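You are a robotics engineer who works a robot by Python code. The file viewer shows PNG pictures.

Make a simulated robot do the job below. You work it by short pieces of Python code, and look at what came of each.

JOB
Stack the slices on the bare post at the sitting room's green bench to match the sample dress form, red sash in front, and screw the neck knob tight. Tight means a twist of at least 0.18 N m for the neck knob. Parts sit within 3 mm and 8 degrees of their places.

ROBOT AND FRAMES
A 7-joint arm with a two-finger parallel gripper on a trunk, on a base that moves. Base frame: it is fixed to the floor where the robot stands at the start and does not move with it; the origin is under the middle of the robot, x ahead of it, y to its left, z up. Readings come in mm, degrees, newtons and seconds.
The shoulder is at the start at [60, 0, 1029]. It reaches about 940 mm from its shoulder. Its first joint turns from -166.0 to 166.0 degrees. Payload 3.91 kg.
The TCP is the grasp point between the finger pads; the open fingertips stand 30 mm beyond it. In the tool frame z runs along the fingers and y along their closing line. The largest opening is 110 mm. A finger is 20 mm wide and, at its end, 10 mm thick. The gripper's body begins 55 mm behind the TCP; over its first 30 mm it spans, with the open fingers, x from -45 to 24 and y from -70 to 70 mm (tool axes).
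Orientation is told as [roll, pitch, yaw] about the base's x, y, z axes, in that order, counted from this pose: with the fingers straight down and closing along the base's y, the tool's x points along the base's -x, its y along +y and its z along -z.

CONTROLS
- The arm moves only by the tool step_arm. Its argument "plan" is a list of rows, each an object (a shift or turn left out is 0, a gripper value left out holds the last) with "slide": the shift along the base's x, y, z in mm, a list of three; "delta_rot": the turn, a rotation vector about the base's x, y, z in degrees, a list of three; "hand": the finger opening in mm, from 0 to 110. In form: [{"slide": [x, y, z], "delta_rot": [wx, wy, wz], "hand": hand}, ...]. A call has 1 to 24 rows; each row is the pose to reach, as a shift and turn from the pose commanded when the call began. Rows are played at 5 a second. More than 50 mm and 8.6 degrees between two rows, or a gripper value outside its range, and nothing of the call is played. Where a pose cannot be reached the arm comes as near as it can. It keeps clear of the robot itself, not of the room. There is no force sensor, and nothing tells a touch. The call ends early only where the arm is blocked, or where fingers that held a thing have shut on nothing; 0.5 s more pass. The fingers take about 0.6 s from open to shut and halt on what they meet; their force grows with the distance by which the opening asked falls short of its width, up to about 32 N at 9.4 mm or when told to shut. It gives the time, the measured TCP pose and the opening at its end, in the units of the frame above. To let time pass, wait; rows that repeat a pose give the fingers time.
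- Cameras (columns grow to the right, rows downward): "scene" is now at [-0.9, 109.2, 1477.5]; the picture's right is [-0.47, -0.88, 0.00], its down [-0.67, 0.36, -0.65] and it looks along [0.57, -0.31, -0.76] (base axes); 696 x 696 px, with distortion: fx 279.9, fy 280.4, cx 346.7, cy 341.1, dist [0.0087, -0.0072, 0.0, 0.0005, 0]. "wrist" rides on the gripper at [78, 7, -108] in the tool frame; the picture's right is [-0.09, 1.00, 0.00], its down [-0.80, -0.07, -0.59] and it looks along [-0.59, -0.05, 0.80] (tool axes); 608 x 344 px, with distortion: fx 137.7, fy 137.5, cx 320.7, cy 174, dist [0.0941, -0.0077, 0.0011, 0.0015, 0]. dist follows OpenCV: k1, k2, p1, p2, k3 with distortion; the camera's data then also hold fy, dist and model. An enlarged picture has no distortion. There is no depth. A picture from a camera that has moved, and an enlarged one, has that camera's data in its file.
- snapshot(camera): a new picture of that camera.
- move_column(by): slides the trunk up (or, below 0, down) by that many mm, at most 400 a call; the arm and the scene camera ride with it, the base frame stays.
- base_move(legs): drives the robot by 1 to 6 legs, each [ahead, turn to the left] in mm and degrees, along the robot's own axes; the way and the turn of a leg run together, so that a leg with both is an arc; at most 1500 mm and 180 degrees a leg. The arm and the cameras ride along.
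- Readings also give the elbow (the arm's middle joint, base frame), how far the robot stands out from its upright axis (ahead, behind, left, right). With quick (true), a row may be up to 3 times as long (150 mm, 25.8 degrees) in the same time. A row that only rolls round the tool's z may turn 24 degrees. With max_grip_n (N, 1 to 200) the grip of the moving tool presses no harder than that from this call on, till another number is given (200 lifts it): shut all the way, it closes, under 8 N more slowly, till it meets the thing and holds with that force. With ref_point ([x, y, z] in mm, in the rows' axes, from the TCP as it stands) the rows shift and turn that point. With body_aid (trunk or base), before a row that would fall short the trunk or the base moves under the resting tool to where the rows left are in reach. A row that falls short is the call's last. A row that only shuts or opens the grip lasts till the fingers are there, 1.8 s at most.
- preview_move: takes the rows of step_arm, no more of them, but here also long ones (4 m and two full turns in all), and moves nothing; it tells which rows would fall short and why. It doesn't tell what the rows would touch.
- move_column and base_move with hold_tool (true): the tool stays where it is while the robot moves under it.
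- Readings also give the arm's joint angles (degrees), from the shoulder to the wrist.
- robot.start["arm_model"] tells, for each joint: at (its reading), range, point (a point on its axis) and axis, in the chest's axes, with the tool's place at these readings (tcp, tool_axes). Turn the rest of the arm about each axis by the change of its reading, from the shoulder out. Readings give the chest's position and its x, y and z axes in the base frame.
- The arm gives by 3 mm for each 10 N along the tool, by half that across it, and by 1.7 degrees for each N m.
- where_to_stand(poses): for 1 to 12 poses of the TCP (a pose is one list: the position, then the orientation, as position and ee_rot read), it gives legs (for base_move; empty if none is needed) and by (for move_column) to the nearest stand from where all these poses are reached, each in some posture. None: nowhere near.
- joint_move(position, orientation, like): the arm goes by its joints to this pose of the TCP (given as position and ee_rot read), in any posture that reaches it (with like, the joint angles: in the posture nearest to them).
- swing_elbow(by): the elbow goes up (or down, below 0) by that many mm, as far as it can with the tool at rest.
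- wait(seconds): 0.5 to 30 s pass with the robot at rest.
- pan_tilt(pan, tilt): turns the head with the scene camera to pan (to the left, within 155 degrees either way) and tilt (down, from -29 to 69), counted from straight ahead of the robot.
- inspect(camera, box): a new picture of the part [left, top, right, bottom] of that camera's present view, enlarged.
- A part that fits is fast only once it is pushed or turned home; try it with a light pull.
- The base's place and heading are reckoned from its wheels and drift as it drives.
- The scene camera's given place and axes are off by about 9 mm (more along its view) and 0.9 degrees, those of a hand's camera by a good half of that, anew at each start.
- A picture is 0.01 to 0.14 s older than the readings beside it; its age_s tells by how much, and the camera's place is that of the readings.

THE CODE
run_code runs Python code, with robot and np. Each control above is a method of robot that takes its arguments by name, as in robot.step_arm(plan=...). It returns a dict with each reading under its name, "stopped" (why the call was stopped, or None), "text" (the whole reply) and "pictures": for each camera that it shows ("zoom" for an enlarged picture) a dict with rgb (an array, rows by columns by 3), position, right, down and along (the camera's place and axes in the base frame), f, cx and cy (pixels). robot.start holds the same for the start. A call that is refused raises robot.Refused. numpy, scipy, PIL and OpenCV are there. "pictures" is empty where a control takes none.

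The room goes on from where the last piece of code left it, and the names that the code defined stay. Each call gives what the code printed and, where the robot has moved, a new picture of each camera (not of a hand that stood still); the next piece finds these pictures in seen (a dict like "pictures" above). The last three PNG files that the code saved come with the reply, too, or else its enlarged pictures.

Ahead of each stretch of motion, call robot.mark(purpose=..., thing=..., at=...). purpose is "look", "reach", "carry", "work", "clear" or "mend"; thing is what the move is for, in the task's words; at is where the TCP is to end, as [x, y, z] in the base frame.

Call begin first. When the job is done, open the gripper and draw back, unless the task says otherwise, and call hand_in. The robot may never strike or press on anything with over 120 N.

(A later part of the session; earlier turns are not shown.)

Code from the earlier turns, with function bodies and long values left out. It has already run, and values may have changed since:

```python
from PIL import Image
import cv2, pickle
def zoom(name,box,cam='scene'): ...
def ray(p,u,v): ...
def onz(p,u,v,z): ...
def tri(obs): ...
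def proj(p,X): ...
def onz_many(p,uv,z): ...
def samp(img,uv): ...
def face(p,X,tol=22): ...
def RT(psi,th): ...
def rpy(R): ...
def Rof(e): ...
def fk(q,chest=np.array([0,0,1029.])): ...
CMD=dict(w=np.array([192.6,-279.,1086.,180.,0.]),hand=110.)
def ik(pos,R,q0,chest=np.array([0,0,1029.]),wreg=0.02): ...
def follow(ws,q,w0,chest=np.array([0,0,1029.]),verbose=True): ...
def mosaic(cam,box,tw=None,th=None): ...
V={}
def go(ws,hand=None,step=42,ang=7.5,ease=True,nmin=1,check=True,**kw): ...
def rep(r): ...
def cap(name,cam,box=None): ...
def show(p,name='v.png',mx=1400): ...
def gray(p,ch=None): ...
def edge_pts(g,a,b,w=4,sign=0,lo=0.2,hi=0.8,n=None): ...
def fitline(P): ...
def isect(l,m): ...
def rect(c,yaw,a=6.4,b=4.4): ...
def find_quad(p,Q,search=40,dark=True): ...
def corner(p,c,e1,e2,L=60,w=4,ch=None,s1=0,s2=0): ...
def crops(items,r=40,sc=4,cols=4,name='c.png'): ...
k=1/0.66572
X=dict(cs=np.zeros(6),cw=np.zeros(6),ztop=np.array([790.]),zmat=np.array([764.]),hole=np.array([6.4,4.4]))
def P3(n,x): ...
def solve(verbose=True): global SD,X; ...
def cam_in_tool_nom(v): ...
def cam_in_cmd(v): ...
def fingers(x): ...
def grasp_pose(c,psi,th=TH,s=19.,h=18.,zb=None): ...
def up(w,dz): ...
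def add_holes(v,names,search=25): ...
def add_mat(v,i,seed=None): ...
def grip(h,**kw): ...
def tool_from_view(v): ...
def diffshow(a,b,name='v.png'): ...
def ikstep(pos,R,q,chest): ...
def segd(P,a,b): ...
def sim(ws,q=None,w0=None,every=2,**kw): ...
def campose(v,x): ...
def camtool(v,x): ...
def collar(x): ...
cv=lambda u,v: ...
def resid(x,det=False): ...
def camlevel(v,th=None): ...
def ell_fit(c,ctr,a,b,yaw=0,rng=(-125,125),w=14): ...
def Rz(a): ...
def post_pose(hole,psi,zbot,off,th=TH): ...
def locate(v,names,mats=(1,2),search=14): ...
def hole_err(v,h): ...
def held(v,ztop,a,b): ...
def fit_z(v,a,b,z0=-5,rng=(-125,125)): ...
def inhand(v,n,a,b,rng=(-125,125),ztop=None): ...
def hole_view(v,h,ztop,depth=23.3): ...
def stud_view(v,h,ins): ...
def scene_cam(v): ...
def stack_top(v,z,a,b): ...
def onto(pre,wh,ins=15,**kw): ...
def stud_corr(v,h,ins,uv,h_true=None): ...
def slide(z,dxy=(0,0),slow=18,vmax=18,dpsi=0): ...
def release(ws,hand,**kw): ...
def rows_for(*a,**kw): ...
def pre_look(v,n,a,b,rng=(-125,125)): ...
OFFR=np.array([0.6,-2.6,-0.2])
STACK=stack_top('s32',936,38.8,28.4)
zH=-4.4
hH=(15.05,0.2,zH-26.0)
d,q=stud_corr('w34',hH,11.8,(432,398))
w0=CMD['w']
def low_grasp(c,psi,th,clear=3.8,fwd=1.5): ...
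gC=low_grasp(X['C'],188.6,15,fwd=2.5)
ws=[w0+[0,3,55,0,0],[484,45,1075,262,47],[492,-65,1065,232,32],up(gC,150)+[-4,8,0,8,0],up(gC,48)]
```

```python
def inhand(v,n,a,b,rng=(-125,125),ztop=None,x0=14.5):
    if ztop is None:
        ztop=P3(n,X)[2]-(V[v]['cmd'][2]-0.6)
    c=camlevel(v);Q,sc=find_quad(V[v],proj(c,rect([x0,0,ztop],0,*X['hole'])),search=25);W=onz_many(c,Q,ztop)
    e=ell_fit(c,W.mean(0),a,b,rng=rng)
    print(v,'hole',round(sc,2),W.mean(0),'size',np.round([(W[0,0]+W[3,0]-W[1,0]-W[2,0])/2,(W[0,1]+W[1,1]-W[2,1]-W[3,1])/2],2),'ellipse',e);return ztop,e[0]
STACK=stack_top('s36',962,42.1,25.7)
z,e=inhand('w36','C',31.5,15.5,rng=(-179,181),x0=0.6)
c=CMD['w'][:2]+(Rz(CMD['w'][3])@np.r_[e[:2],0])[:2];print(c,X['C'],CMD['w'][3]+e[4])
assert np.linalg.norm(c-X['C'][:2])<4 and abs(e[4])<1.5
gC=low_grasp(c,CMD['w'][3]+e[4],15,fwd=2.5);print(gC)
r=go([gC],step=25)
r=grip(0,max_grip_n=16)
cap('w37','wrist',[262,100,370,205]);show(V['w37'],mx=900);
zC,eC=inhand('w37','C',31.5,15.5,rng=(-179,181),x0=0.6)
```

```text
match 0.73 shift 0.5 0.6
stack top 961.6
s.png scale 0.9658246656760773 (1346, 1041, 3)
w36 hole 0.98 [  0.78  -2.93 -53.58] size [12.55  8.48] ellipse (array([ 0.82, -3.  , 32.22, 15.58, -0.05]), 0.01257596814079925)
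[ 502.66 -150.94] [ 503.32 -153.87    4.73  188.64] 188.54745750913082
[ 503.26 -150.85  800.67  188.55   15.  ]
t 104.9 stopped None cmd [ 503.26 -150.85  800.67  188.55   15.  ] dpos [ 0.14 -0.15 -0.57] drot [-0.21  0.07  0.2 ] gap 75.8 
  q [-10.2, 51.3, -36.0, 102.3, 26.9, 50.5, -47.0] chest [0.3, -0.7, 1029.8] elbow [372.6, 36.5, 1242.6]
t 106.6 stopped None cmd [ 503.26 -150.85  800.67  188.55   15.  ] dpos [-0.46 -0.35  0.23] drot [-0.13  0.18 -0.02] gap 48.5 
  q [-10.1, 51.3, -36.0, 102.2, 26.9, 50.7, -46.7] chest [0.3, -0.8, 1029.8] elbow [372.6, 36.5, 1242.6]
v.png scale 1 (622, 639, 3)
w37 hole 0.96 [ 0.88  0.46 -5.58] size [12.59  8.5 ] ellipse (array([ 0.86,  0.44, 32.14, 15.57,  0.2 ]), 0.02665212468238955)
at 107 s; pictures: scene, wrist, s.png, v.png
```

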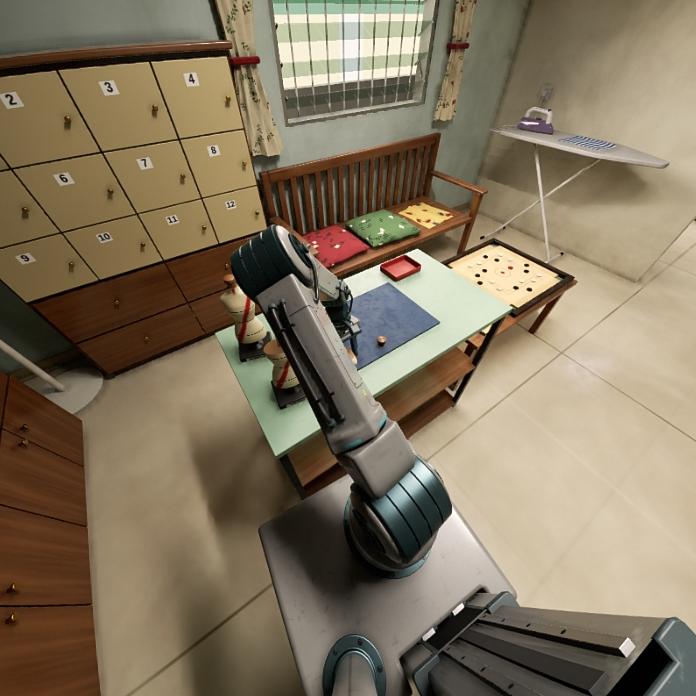

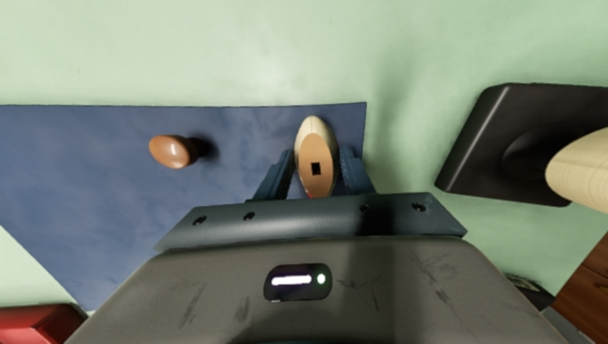

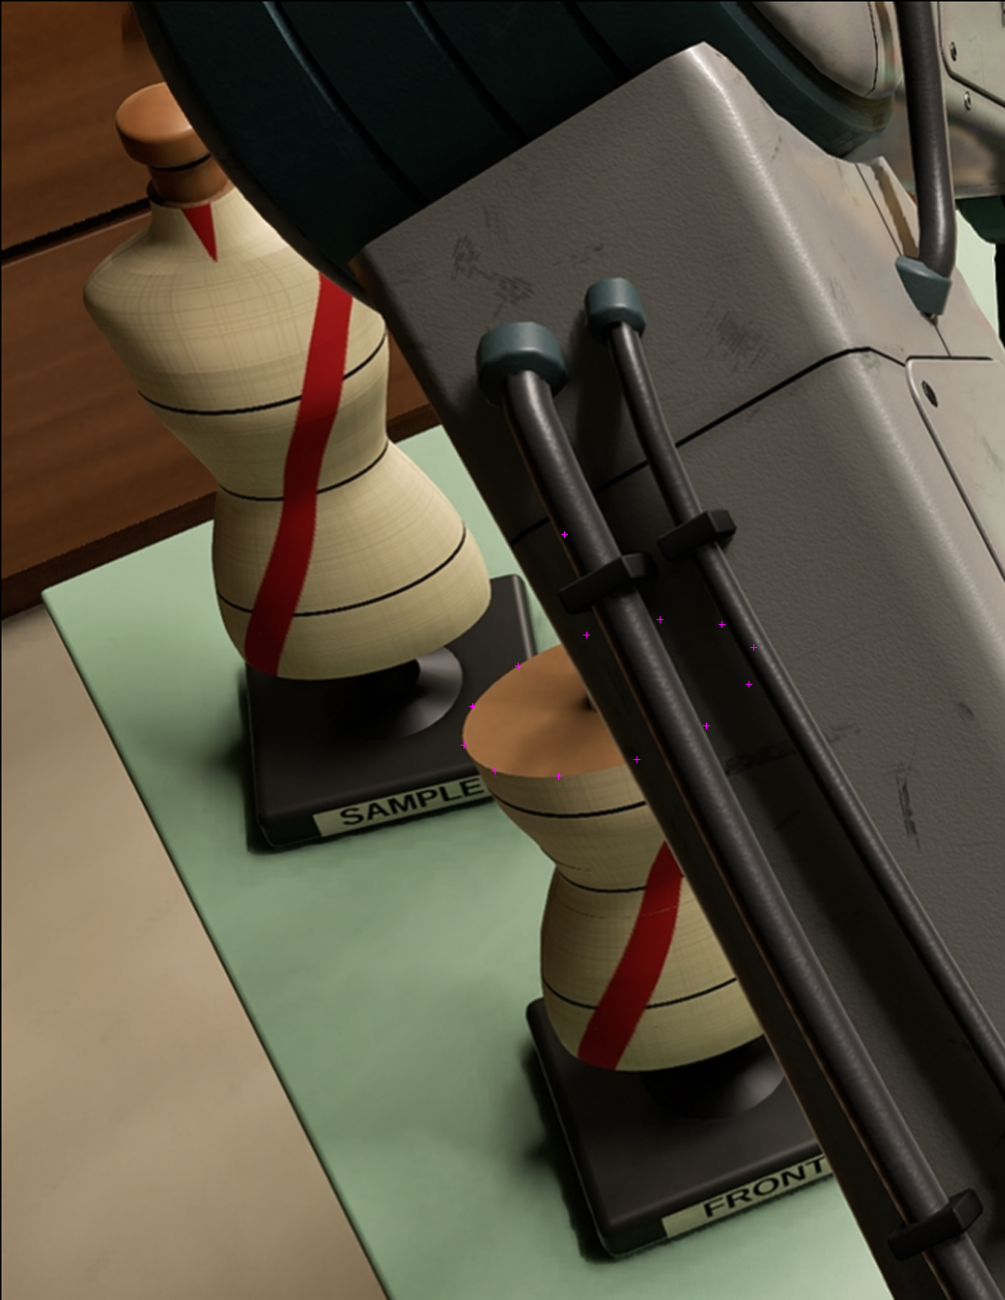

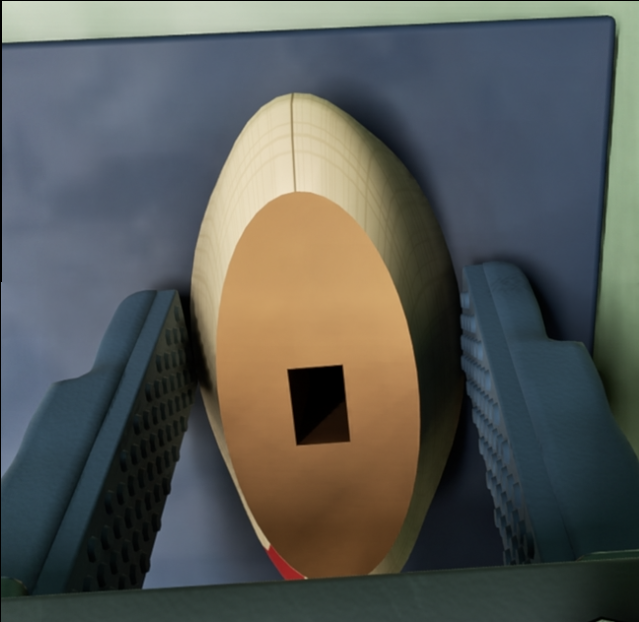

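```python
zC=-3.4;hC=(1.6,0.27,-35.1);STACK=961.8
w0=CMD['w']
robot.mark(purpose='carry',thing='shoulder slice',at=[480,41,STACK-hC[2]])
ws=[w0+[0,0,35,-3,0],[492,-120,970,135,15],[477,-24,1075,87,15]]
q=sim(ws,every=3,step=36)
r=go(ws,step=36)
cap('w38','wrist',[262,70,370,205]);show(V['w38']);z,e=inhand('w38','C',31.5,15.3,rng=(-179,181),ztop=zC,x0=1.6)
q=proj(campose('w38',X),X['tip']);print(q);crops([('tip',V['w38'],q)],r=40,sc=8,cols=1)
```

```text
rows 16
[ 503. -151.  818.  187.   15.] q [-11.  49. -37. 103.  27.  52. -46.] elb [ 368.   34. 1254.] fore/hand post [137, 191] samp [258, 266]
[ 501. -144.  899.  169.   15.] q [-14.  43. -44. 102.  28.  64. -30.] elb [ 335.   42. 1291.] fore/hand post [183, 184] samp [278, 279]
[ 495. -130.  944.  147.   15.] q [-18.  39. -50. 102.  31.  71. -12.] elb [ 313.   50. 1312.] fore/hand post [211, 170] samp [299, 287]
[ 490. -109.  991.  126.   15.] q [-24.  34. -57. 104.  34.  75.   8.] elb [ 282.   61. 1335.] fore/hand post [239, 148] samp [321, 279]
[ 483.  -69. 1039.  105.   15.] q [-35.  27. -65. 107.  36.  76.  32.] elb [ 234.   79. 1361.] fore/hand post [259, 107] samp [335, 257]
[ 477.  -24. 1075.   87.   15.] q [-50.  21. -74. 109.  36.  74.  56.] elb [ 183.   89. 1380.] fore/hand post [269, 77] samp [346, 239]
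t 110.3 stopped None cmd [ 477.  -24. 1075.   87.   15.] dpos [0.1 0.8 0.4] drot [-0.   0.   0.1] gap 48.5 
  q [-50.8, 22.2, -75.6, 108.7, 36.7, 75.3, 55.4] chest [0.4, -0.6, 1028.8] elbow [185.5, 96.3, 1378.6]
v.png scale 1 (790, 639, 3)
w38 hole 0.57 [-1.88  0.23 -3.4 ] size [13.7   8.36] ellipse (array([-1.86, -0.52, 30.73, 16.33,  2.73]), 0.29480600322679573)
[[300.99 150.79]]
at 110 s; pictures: scene, wrist, v.png, c.png
```

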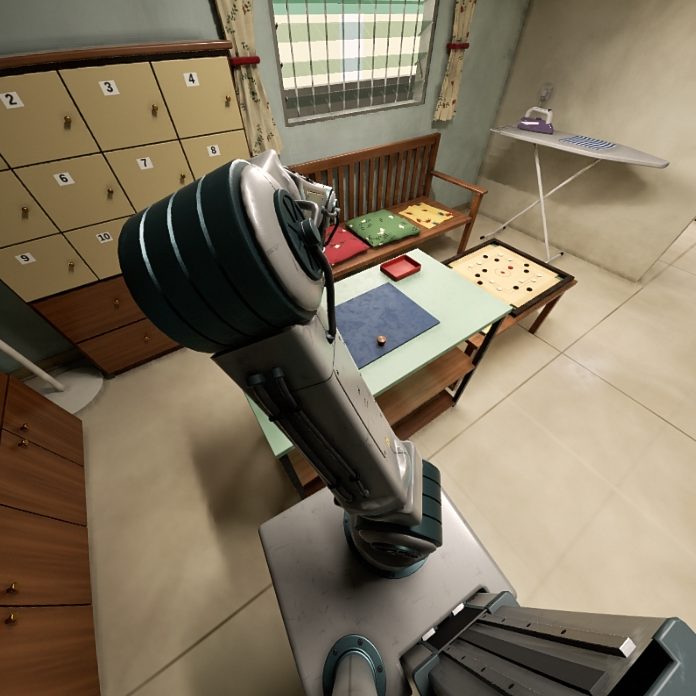

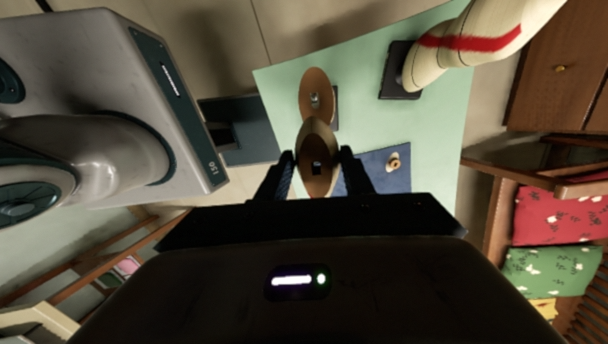

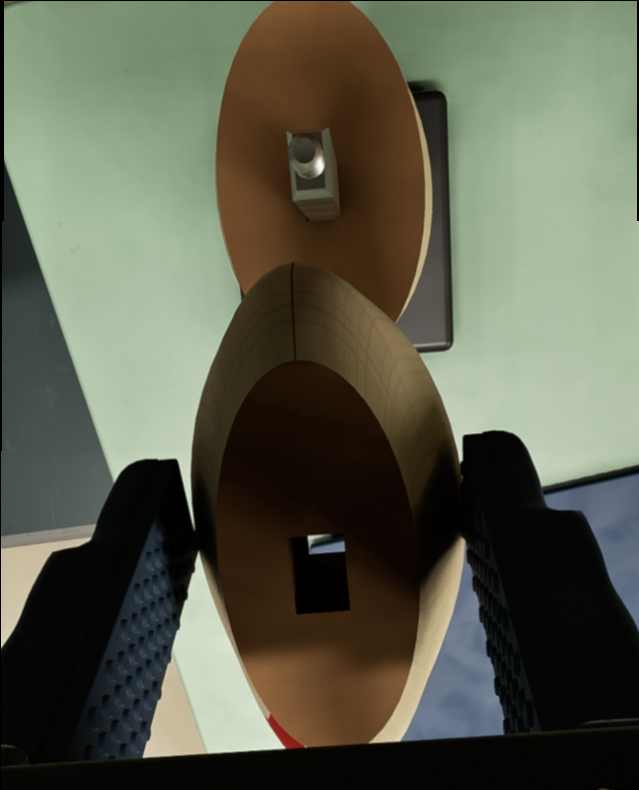

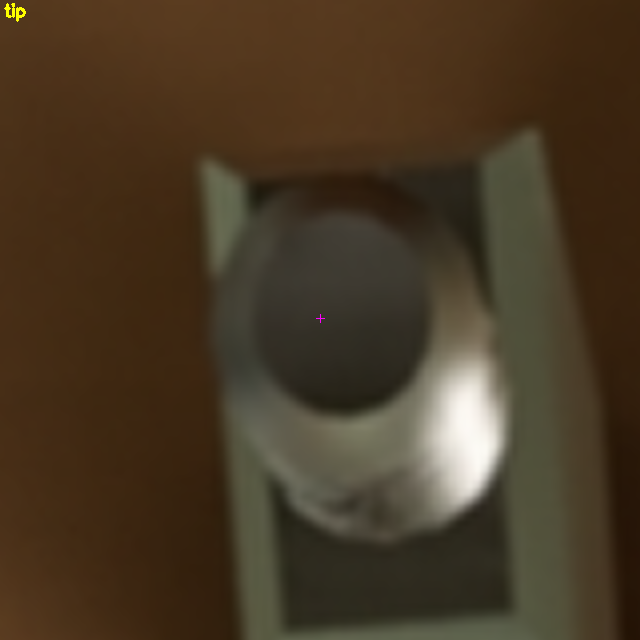

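```python
print(V['w38']['cy']-V['w37']['cy'],V['w38']['cx']-V['w37']['cx'])
c=camlevel('w38');print('hole',onz_many(c,[(289.5,538),(344,534),(350,610),(297,614)],zC).mean(0))
S=onz(c,303.9,150.4,X['tip'][2]-1074.6);tipc=CMD['w'][:3]+Rz(87)@S;print(S,tipc)
OFF15=np.r_[X['tip'][:2]-tipc[:2],-0.4];print(OFF15,OFFR)
assert np.abs(OFF15[:2]-OFFR[:2]).max()<2.5
wh=post_pose(hC,86.3,X['tip'][2]+4,OFF15,th=15);print(wh)
r=onto([wh+[0,-3,8,0,0]],wh,step=18,ins=15.5)
cap('w39','wrist',[262,100,370,205]);stud_view('w39',hC,11.5);show(V['w39'])
```

```text
168.58992305195125 0.0
hole [ 1.52  0.07 -3.4 ]
[ 65.14  -1.05 -48.5 ] [ 481.46   40.99 1026.5 ]
[-0.44 -0.68 -0.4 ] [ 0.6 -2.6 -0.2]
[ 481.63   39.38 1065.6    86.3    15.  ]
t 112.2 stopped None cmd [ 481.63   39.38 1050.1    86.3    15.  ] dpos [0.97 1.82 1.5 ] drot [-0.09  0.1  -0.07] gap 48.5 
  q [-58.1, 23.3, -73.7, 111.7, 39.7, 70.0, 62.1] chest [0.2, -0.8, 1028.9] elbow [176.8, 117.0, 1375.4]
v.png scale 1 (622, 639, 3)
at 112 s; pictures: scene, wrist, c.png, v.png
```

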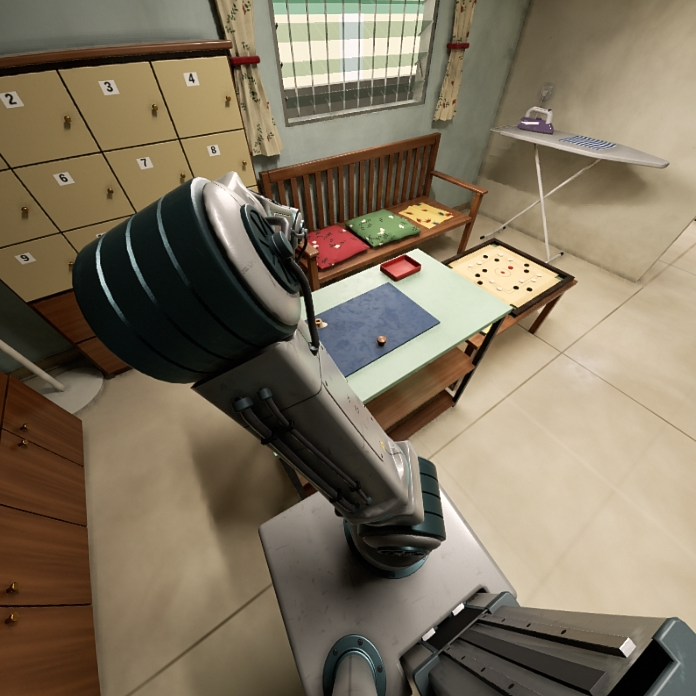

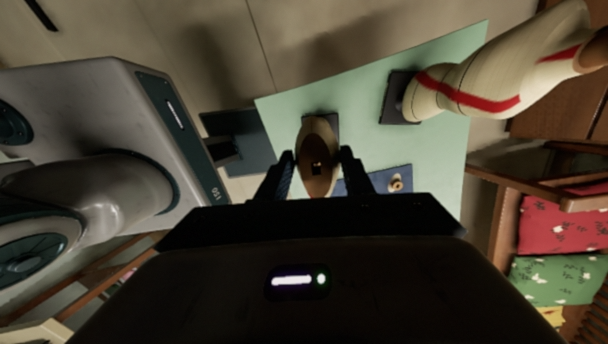

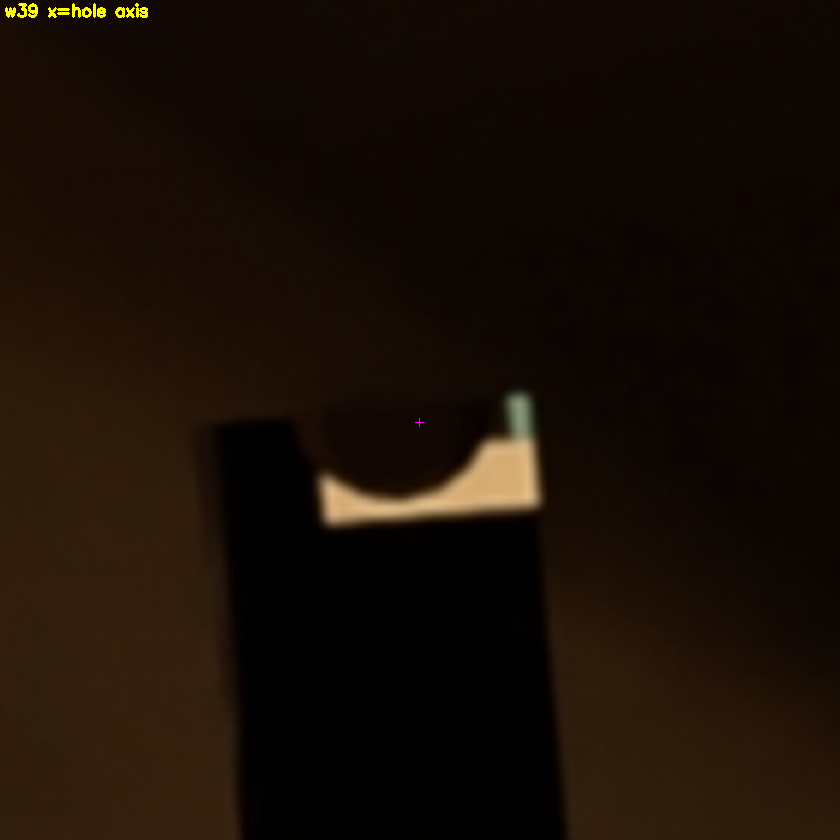

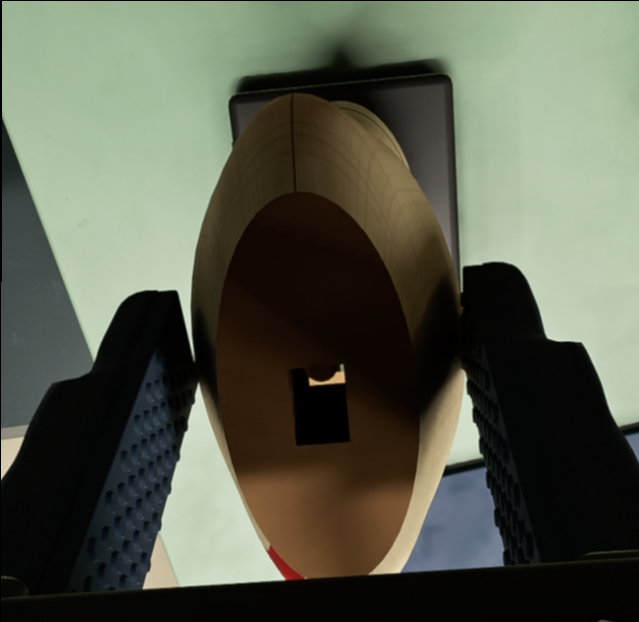

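```python
d,q=stud_corr('w39',hC,11.5,(391,407))
OFF15[:2]-=d
r=slide(STACK-hC[2]+0.0,d)
cap('w40','wrist',[262,100,370,205]);show(V['w40'])
w0=CMD['w']
for th in [15,35,50]:
    gA=low_grasp(X['A'][:2]+[-0.7,3],X['A'][3],th,clear=8,fwd=0)
    ws=[w0+[0,-3,40,0,0],[500,-10,1072,85,15+(th-15)*.2],[620,-115,985,77,15+(th-15)*.8],up(gA,45)]
    print(th,gA);q=sim(ws+[gA],every=4)
```

```text
correction [-0.73  0.58]
t 114.0 stopped None cmd [480.9   39.95 996.9   86.3   15.  ] dpos [-0.4  -0.35  1.6 ] drot [ 0.01  0.1  -0.07] gap 48.5 
  q [-53.6, 27.6, -68.9, 116.3, 45.7, 64.8, 55.8] chest [-0.0, -0.6, 1029.4] elbow [201.0, 128.1, 1358.3]
v.png scale 1 (622, 639, 3)
15 [ 682.36 -130.31  804.87   71.51   15.  ]
rows 13
[ 481.   39. 1017.   86.   15.] q [-55.  26. -71. 115.  44.  67.  58.] elb [ 191.  125. 1365.] fore/hand post [192, 0] samp [283, 212]
[ 549.  -66. 1049.   82.   15.] q [-32.  35. -66.  97.  46.  79.  53.] elb [ 272.   92. 1333.] fore/hand post [260, 126] samp [317, 207]
[ 651. -124.  941.   74.   15.] q [-14.  55. -56.  79.  59.  78.  57.] elb [ 380.   48. 1232.] fore/hand post [183, 235] samp [258, 213]
[ 682. -130.  805.   72.   15.] q [ -9.  68. -49.  73.  67.  70.  57.] elb [ 422.   29. 1147.] fore/hand post [102, 263] samp [218, 217]
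35 [ 678.9  -140.66  803.61   71.51   35.  ]
rows 13
[ 481.   39. 1017.   86.   15.] q [-55.  26. -71. 115.  44.  67.  58.] elb [ 191.  125. 1365.] fore/hand post [192, 0] samp [283, 212]
[ 550.  -65. 1049.   82.   25.] q [-26.  35. -62.  97.  53.  84.  49.] elb [ 282.   71. 1332.] fore/hand post [265, 126] samp [333, 205]
[ 650. -129.  940.   74.   33.] q [ -5.  55. -50.  79.  70.  87.  49.] elb [ 386.   -0. 1228.] fore/hand post [198, 238] samp [298, 219]
[ 679. -141.  804.   72.   35.] q [  1.  69. -43.  72.  79.  80.  46.] elb [ 425.  -30. 1138.] fore/hand post [133, 267] samp [271, 227]
50 [ 676.51 -147.8   800.24   71.51   50.  ]
rows 13
[ 481.   39. 1017.   86.   15.] q [-55.  26. -71. 115.  44.  67.  58.] elb [ 191.  125. 1365.] fore/hand post [192, 0] samp [283, 212]
[ 551.  -65. 1048.   82.   32.] q [-21.  35. -59.  97.  58.  89.  46.] elb [ 291.   55. 1329.] fore/hand post [266, 126] samp [344, 204]
[ 649. -133.  938.   74.   47.] q [  1.  57. -45.  78.  78.  94.  45.] elb [ 392.  -35. 1214.] fore/hand post [204, 240] samp [319, 223]
[ 677. -148.  800.   72.   50.] q [  8.  73. -39.  68.  86.  89.  42.] elb [ 425.  -73. 1114.] fore/hand post [150, 270] samp [303, 235]
at 114 s; pictures: scene, wrist, v.png
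```

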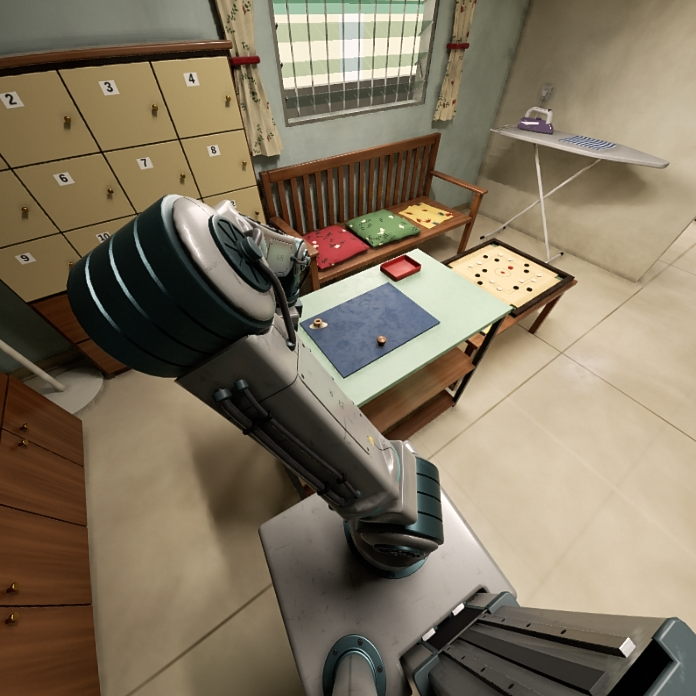

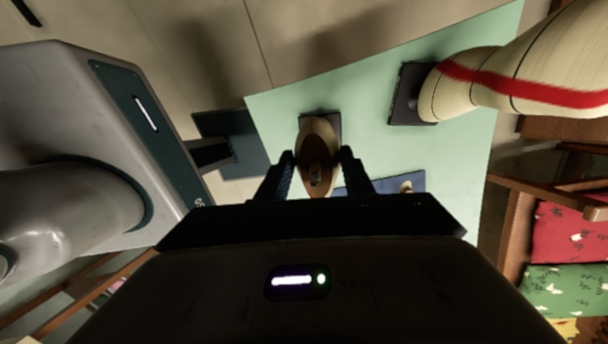

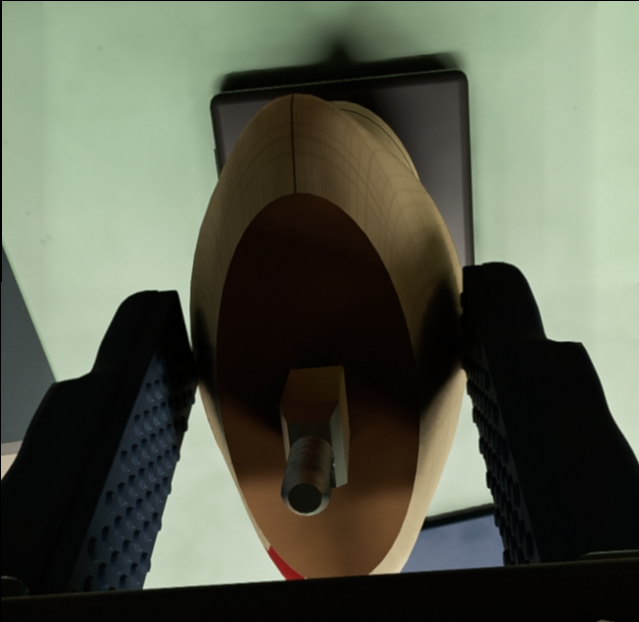

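```python
robot.mark(purpose='clear',thing='shoulder slice',at=[500,-10,1072])
r=grip(66)
robot.mark(purpose='reach',thing='neck slice',at=gA[:3].tolist())
ws=[w0+[0,-3,45,0,0],[492,-20,1072,85,22],[620,-120,985,77,43],up(gA,45)]
rows,P=rows_for(ws,hand=66)
for rr in rows[5:]: rr['hand']=50.
assert robot.preview_move(plan=rows)['text'].startswith('every row')
r=robot.step_arm(plan=rows);CMD['w']=P[-1].copy();rep(r)
c,psi=pre_look('w41','A',13.7,12.4,rng=(-179,181))
cap('s41','scene',[210,265,326,415]);stack_top('s41',994,31.6,15.3)
```

```text
t 114.7 stopped None cmd [480.9   39.95 996.9   86.3   15.  ] dpos [ 0.7   1.25 -0.5 ] drot [ 0.19 -0.11 -0.13] gap 65.7 
  q [-53.4, 27.7, -68.6, 116.5, 46.0, 64.6, 55.6] chest [0.1, -0.7, 1029.2] elbow [200.9, 133.6, 1358.3]
t 117.5 stopped None cmd [ 676.51 -147.8   845.24   71.51   50.  ] dpos [-0.81  0.6  -1.84] drot [0.27 0.18 0.19] gap 50.7 
  q [6.7, 68.4, -40.2, 69.8, 84.7, 91.2, 44.2] chest [0.3, -0.8, 1029.2] elbow [418.8, -68.8, 1139.7]
v.png scale 1 (593, 639, 3)
w41 hole 0.96 [ 16.76  -1.25 -57.84] size [12.5  8.4] ellipse (array([16.75, -1.16, 14.1 , 13.19, -1.95]), 0.009928072040165936)
centre (commanded frame) [ 682.92 -132.29] map [ 682.45 -135.1 ] psi 69.55771762063365
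match 0.95 shift -0.5 -0.1
stack top 993.8
s.png scale 0.9658246656760773 (1346, 1041, 3)
at 117 s; pictures: scene, wrist, v.png, s.png
```

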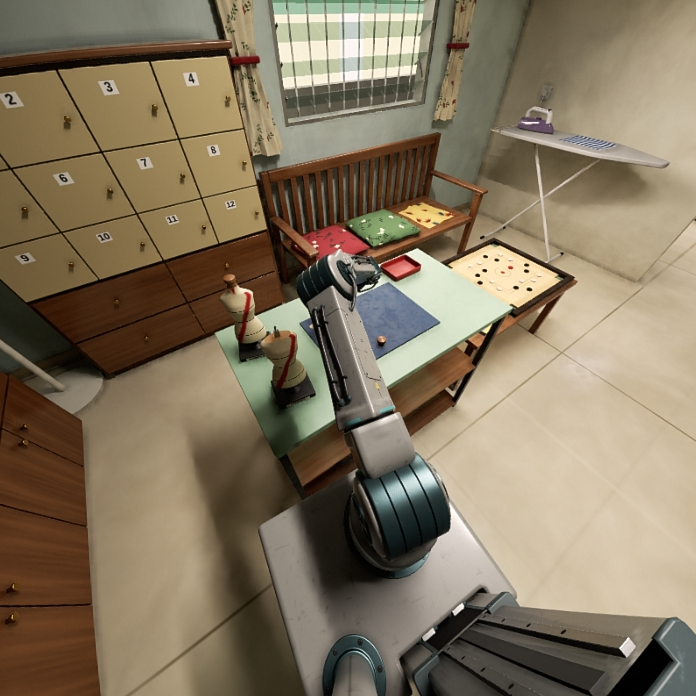

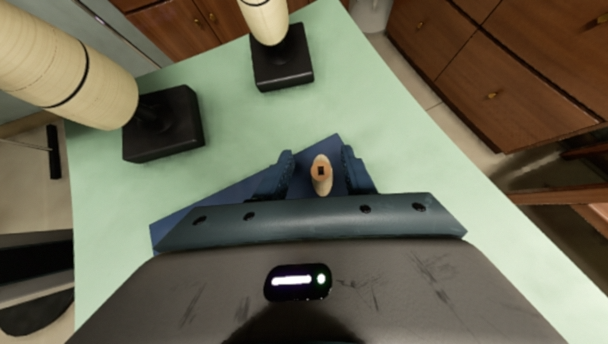

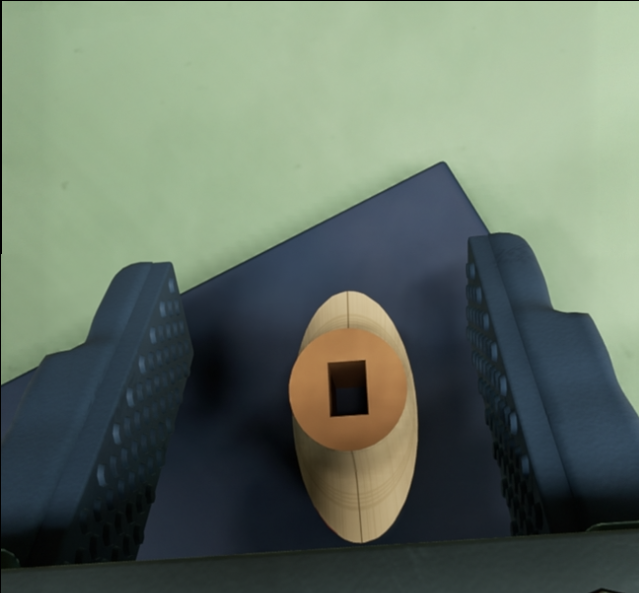

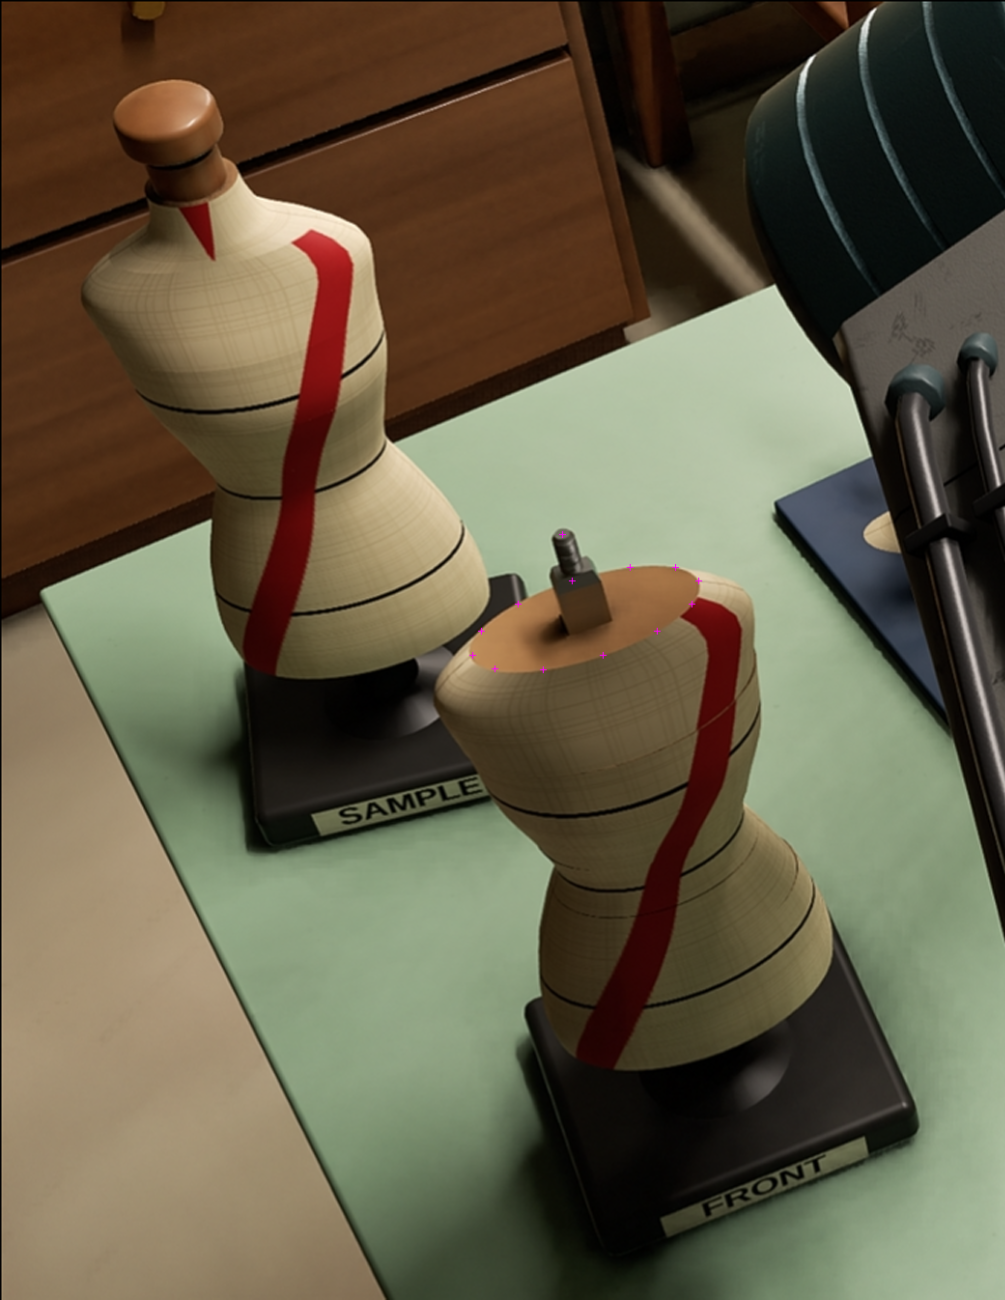

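```python
STACK=993.8
cl=camlevel('w41');P=onz_many(cl,[(348,291),(361,543)],765.3-844);print(P,np.degrees(np.arctan2(*(P[0]-P[1])[[1,0]])))
r=rep(robot.swing_elbow(by=40))
c,psi=pre_look('w42','A',14,13.1,rng=(-179,181))
```

```text
[[ 48.18  -1.87 -78.7 ]
 [-15.81  -1.12 -78.7 ]] -0.6656456844888834
t 118.8 stopped None cmd [ 676.51 -147.8   845.24   71.51   50.  ] dpos [-0.61 -0.6  -1.74] drot [0.14 0.09 0.04] gap 50.7 
  q [24.0, 61.4, -6.6, 69.9, 58.6, 73.7, 50.0] chest [-0.7, 0.6, 1027.9] elbow [380.7, -148.8, 1174.7]
v.png scale 1 (593, 639, 3)
w42 hole 0.95 [ 16.25  -1.34 -57.84] size [12.46  8.38] ellipse (array([16.25, -1.25, 14.07, 13.14, -2.01]), 0.010914220800576493)
centre (commanded frame) [ 682.84 -132.79] map [ 682.45 -135.1 ] psi 69.50049580621244
at 119 s; pictures: scene, wrist, v.png
```

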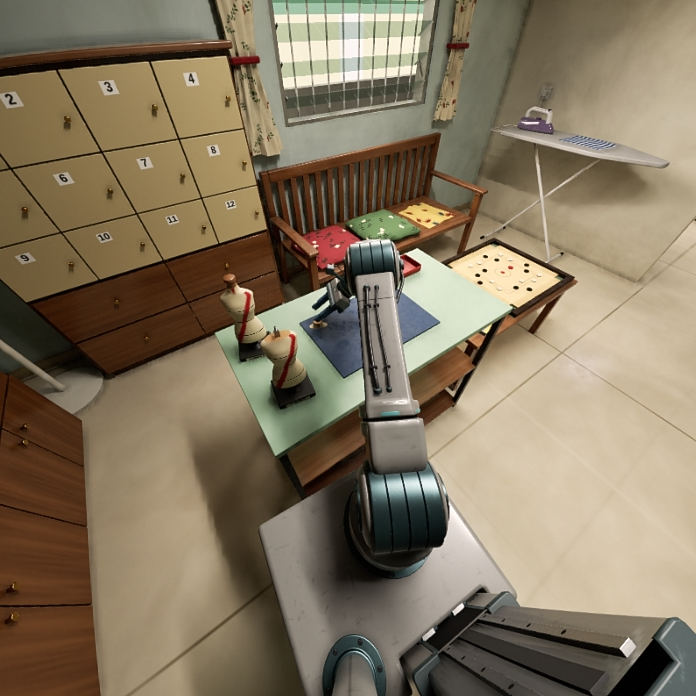

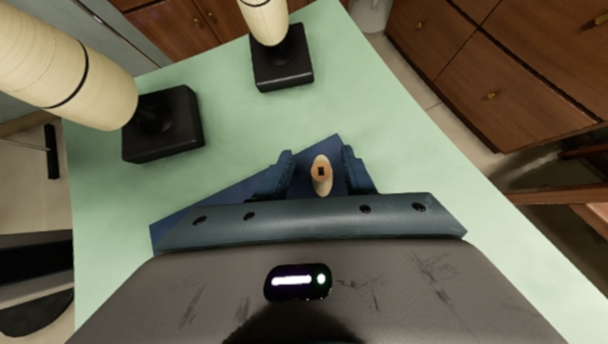

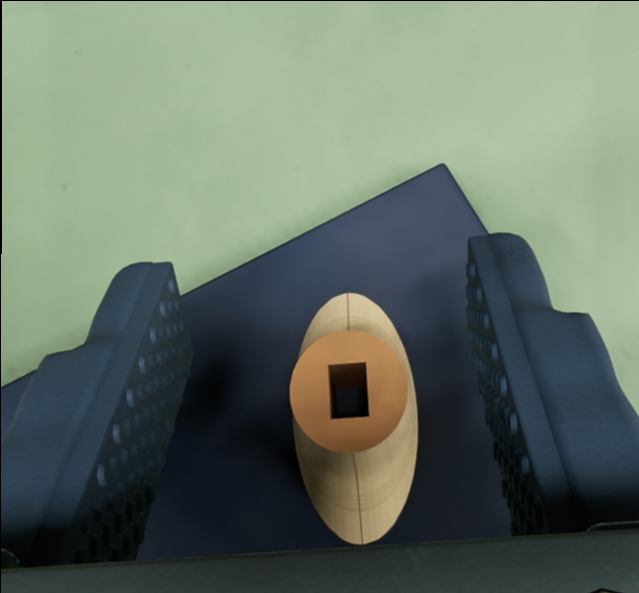

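```python
gA=low_grasp(c-[0.1,0.3],70.9,50,clear=7.5,fwd=-1.0);print(gA)
r=go([gA],step=25)
r=grip(0,max_grip_n=14)
cap('w43','wrist',[262,105,370,205]);show(V['w43'],mx=900);
zA,eA=inhand('w43','A',14,13.1,rng=(-179,181),ztop=-11.2)
```

```text
[ 677.65 -147.79  799.74   70.9    50.  ]
t 119.7 stopped None cmd [ 677.65 -147.79  799.74   70.9    50.  ] dpos [-0.05  0.09  0.06] drot [0.06 0.18 0.33] gap 50.7 
  q [24.4, 66.2, -5.9, 68.2, 59.5, 71.4, 47.7] chest [-0.6, 0.9, 1028.0] elbow [389.3, -153.2, 1146.3]
t 121.4 stopped None cmd [ 677.65 -147.79  799.74   70.9    50.  ] dpos [ 0.25 -0.01  0.56] drot [ 0.14  0.09 -0.05] gap 27.9 
  q [24.4, 66.1, -5.9, 68.4, 59.7, 71.2, 47.8] chest [-0.6, 0.9, 1028.0] elbow [390.2, -152.0, 1149.6]
v.png scale 1 (593, 639, 3)
w43 hole 0.92 [ 15.67   0.02 -11.2 ] size [12.36  8.38] ellipse (array([15.63,  0.06, 13.91, 13.05,  2.93]), 0.013854287320151214)
at 121 s; pictures: scene, wrist, v.png
```

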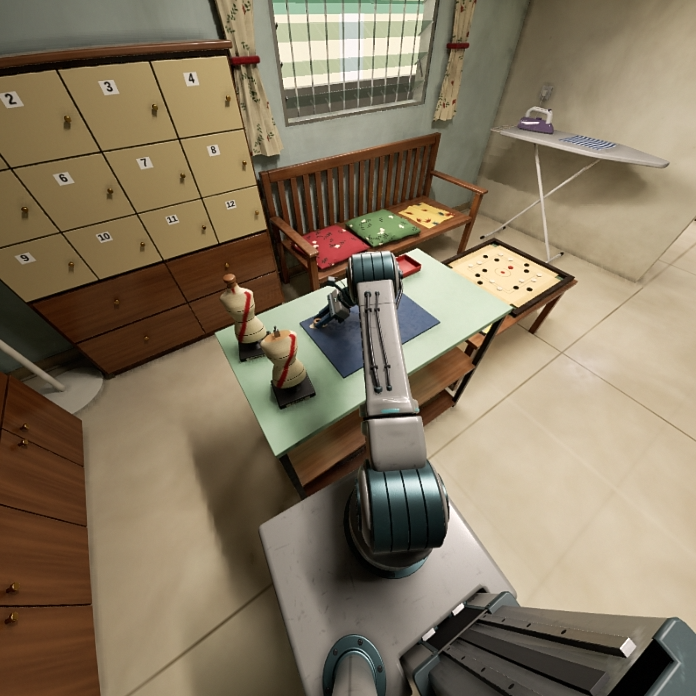

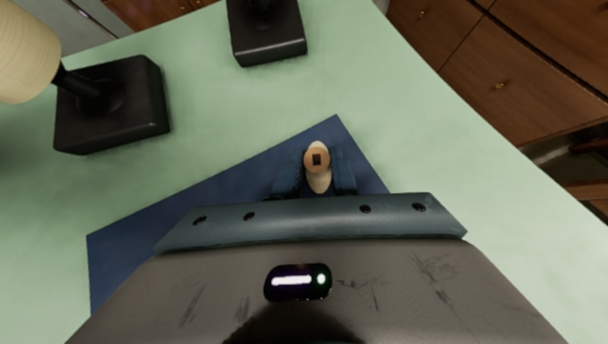

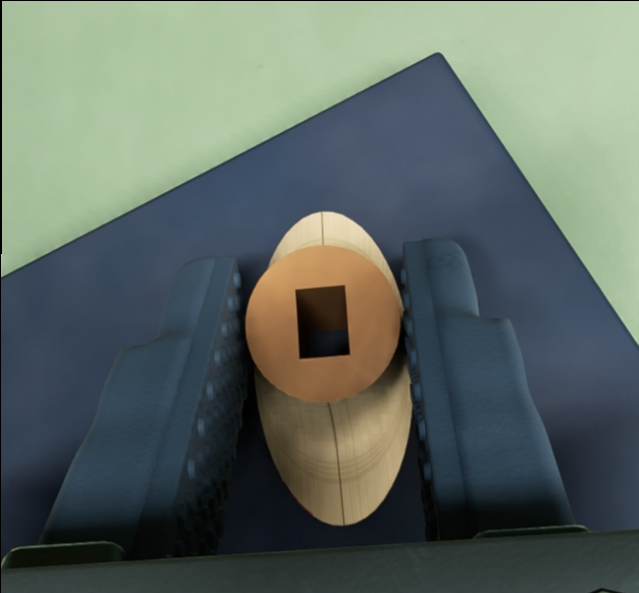

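```python
cl=camlevel('w43');P=onz_many(cl,[(322,211),(343,525)],-33.2);ya=np.degrees(np.arctan2(*(P[0]-P[1])[[1,0]]));print(P,P.mean(0),ya)
hA=(15.65,0.03,-33.2)
wh=post_pose(hA,86.45-ya,X['tip'][2]+4,np.array([0.5,-2.3,-0.2]));print(wh)
w0=CMD['w']
robot.mark(purpose='carry',thing='neck slice',at=[wh[0],wh[1],STACK-hA[2]])
pre=[up(w0,35),[580,-115,960,79,50],[495,-50,1064,85.5,50],wh+[0,-4,12,0,0]]
sim(pre+[wh],every=3)
r=onto(pre,wh,step=38)
cap('w44','wrist',[262,105,370,205]);z,e=inhand('w44','A',14,13.1,rng=(-179,181),ztop=zA);stud_view('w44',hA,11);
show(zoom('x',[250,295,308,353]))
```

```text
[[ 47.37   0.48 -33.2 ]
 [-16.11  -0.07 -33.2 ]] [ 15.63   0.21 -33.2 ] 0.4999126075044992
[ 479.44   26.99 1063.5    85.95   50.  ]
rows 12
[ 678. -148.  820.   71.   50.] q [24. 64. -6. 69. 59. 72. 49.] elb [ 384. -150. 1161.] fore/hand post [240, 271] samp [359, 235]
[ 621. -131.  919.   76.   50.] q [24. 48. -7. 83. 55. 76. 47.] elb [ 340. -128. 1253.] fore/hand post [272, 220] samp [373, 227]
[ 545.  -97. 1005.   82.   50.] q [23. 32. -8. 97. 50. 81. 45.] elb [ 274.  -95. 1329.] fore/hand post [296, 150] samp [386, 233]
[ 487.  -23. 1070.   86.   50.] q [ 18.  17.  -6. 109.  49.  81.  49.] elb [ 201.  -50. 1379.] fore/hand post [278, 74] samp [371, 229]
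[ 479.   27. 1063.   86.   50.] q [ 14.  15.  -4. 114.  51.  75.  51.] elb [ 188.  -34. 1386.] fore/hand post [236, 35] samp [338, 217]
t 125.0 stopped None cmd [ 479.44   26.99 1048.5    85.95   50.  ] dpos [ 0.56 -0.29  1.8 ] drot [-0.1   0.01 -0.15] gap 27.9 
  q [15.4, 15.9, -2.5, 115.4, 51.5, 73.6, 49.4] chest [-0.6, 1.0, 1028.0] elbow [197.4, -39.6, 1385.5]
w44 hole 0.91 [ 15.65   0.02 -11.2 ] size [12.37  8.38] ellipse (array([15.68,  0.04, 13.81, 13.05,  1.79]), 0.04215803053158135)
v.png scale 1 (696, 696, 3)
at 125 s; pictures: scene, wrist, c.png, v.png
```

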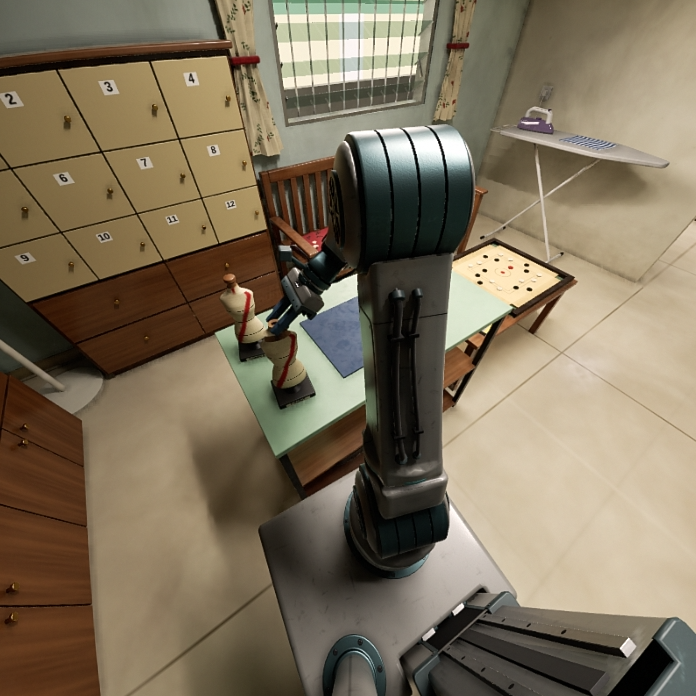

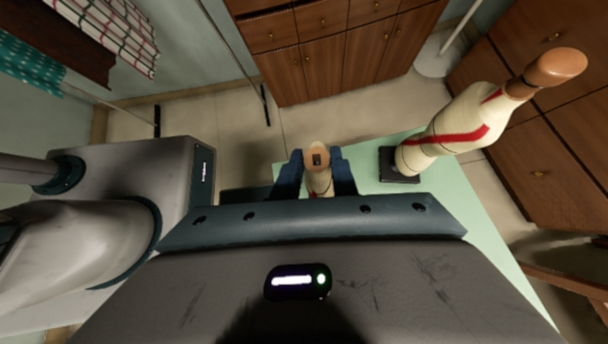

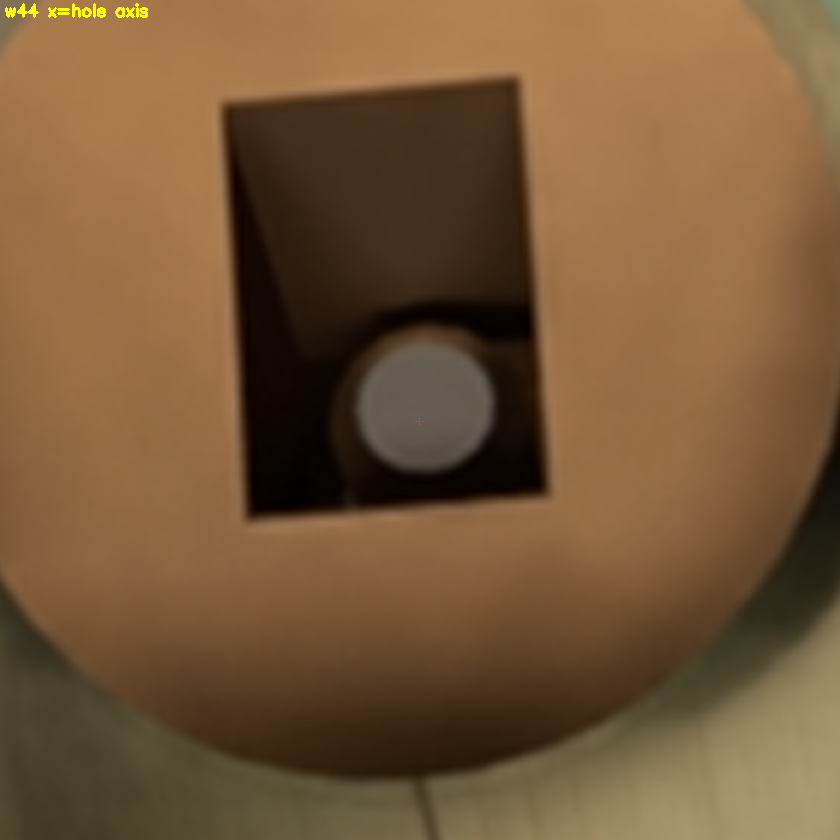

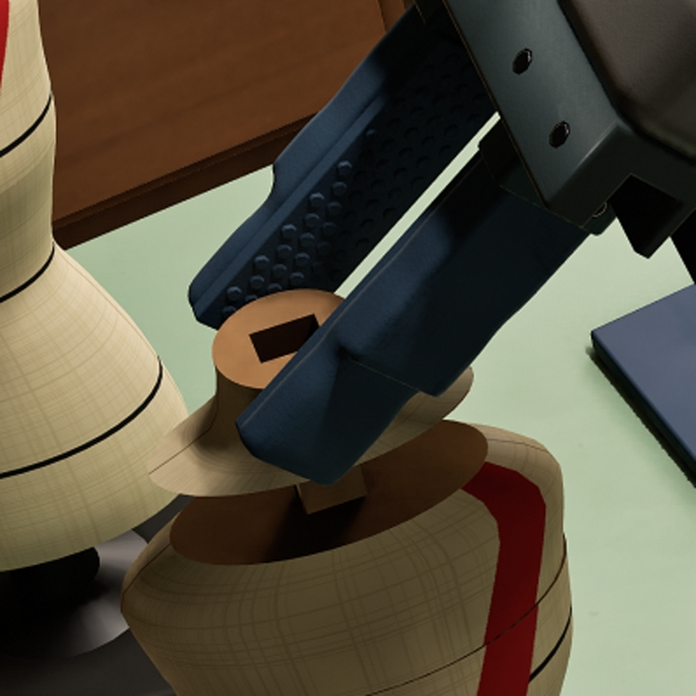

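```python
d,q=stud_corr('w44',hA,11,(426,407))
r=slide(STACK-hA[2]-0.5,d)
show(zoom('x',[250,295,308,353]))
K0,_=tri([(campose('s0',X),1059,567),(campose('w1',X),711*k,479*k),(campose('w5',X),461,338),(campose('w36',X),92,318)]);print(K0,_)
def knob_rings(c,zb,prof):
    t=np.linspace(0,2*np.pi,13)[:-1]
    return np.vstack([np.c_[c[0]+r*np.cos(t),c[1]+r*np.sin(t),0*t+zb+h] for h,r in prof])
def kview(views,pts,name='c.png',size=420,cols=3,gamma=0.6):
    T=[]
    for v,c in views:
        U=proj(c,pts);m=(U.max(0)+U.min(0))/2;r=(U.max(0)-U.min(0)).max()*0.7;s=size/(2*r)
        im=cv2.warpAffine(c['rgb'],np.array([[s,0,(r-m[0])*s],[0,s,(r-m[1])*s]]),(size,size),flags=cv2.INTER_CUBIC)
        im=np.ascontiguousarray((255*(im/255.)**gamma).astype(np.uint8))
        for q in U: cv2.circle(im,tuple(int(x) for x in ((q-m+r)*s).round()),2,(0,255,255),-1)
        cv2.putText(im,v,(4,16),0,0.55,(255,255,0),2);T.append(im)
    while len(T)%cols: T.append(T[0]*0)
    Image.fromarray(np.vstack([np.hstack(T[i:i+cols]) for i in range(0,len(T),cols)])).save(name)
KV=[(v,campose(v,X)) for v in ['s0','w1','w2','w5','w13','w4']]
kview(KV,knob_rings(K0,765.3,[(0,11),(20,15),(30,15)]))
```

```text
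correction [0.26 0.41]
t 126.2 stopped None cmd [ 479.71   27.4  1026.5    85.95   50.  ] dpos [0.99 1.   1.8 ] drot [-0.01 -0.13  0.1 ] gap 27.9 
  q [15.5, 17.8, -2.4, 116.7, 52.6, 71.7, 46.5] chest [-1.0, 1.0, 1028.2] elbow [208.8, -42.9, 1377.5]
v.png scale 1 (696, 696, 3)
[ 498.22 -282.23  789.52] [0.7, 0.4, 0.6, 1.5]
at 126 s; pictures: scene, wrist, v.png, c.png
```

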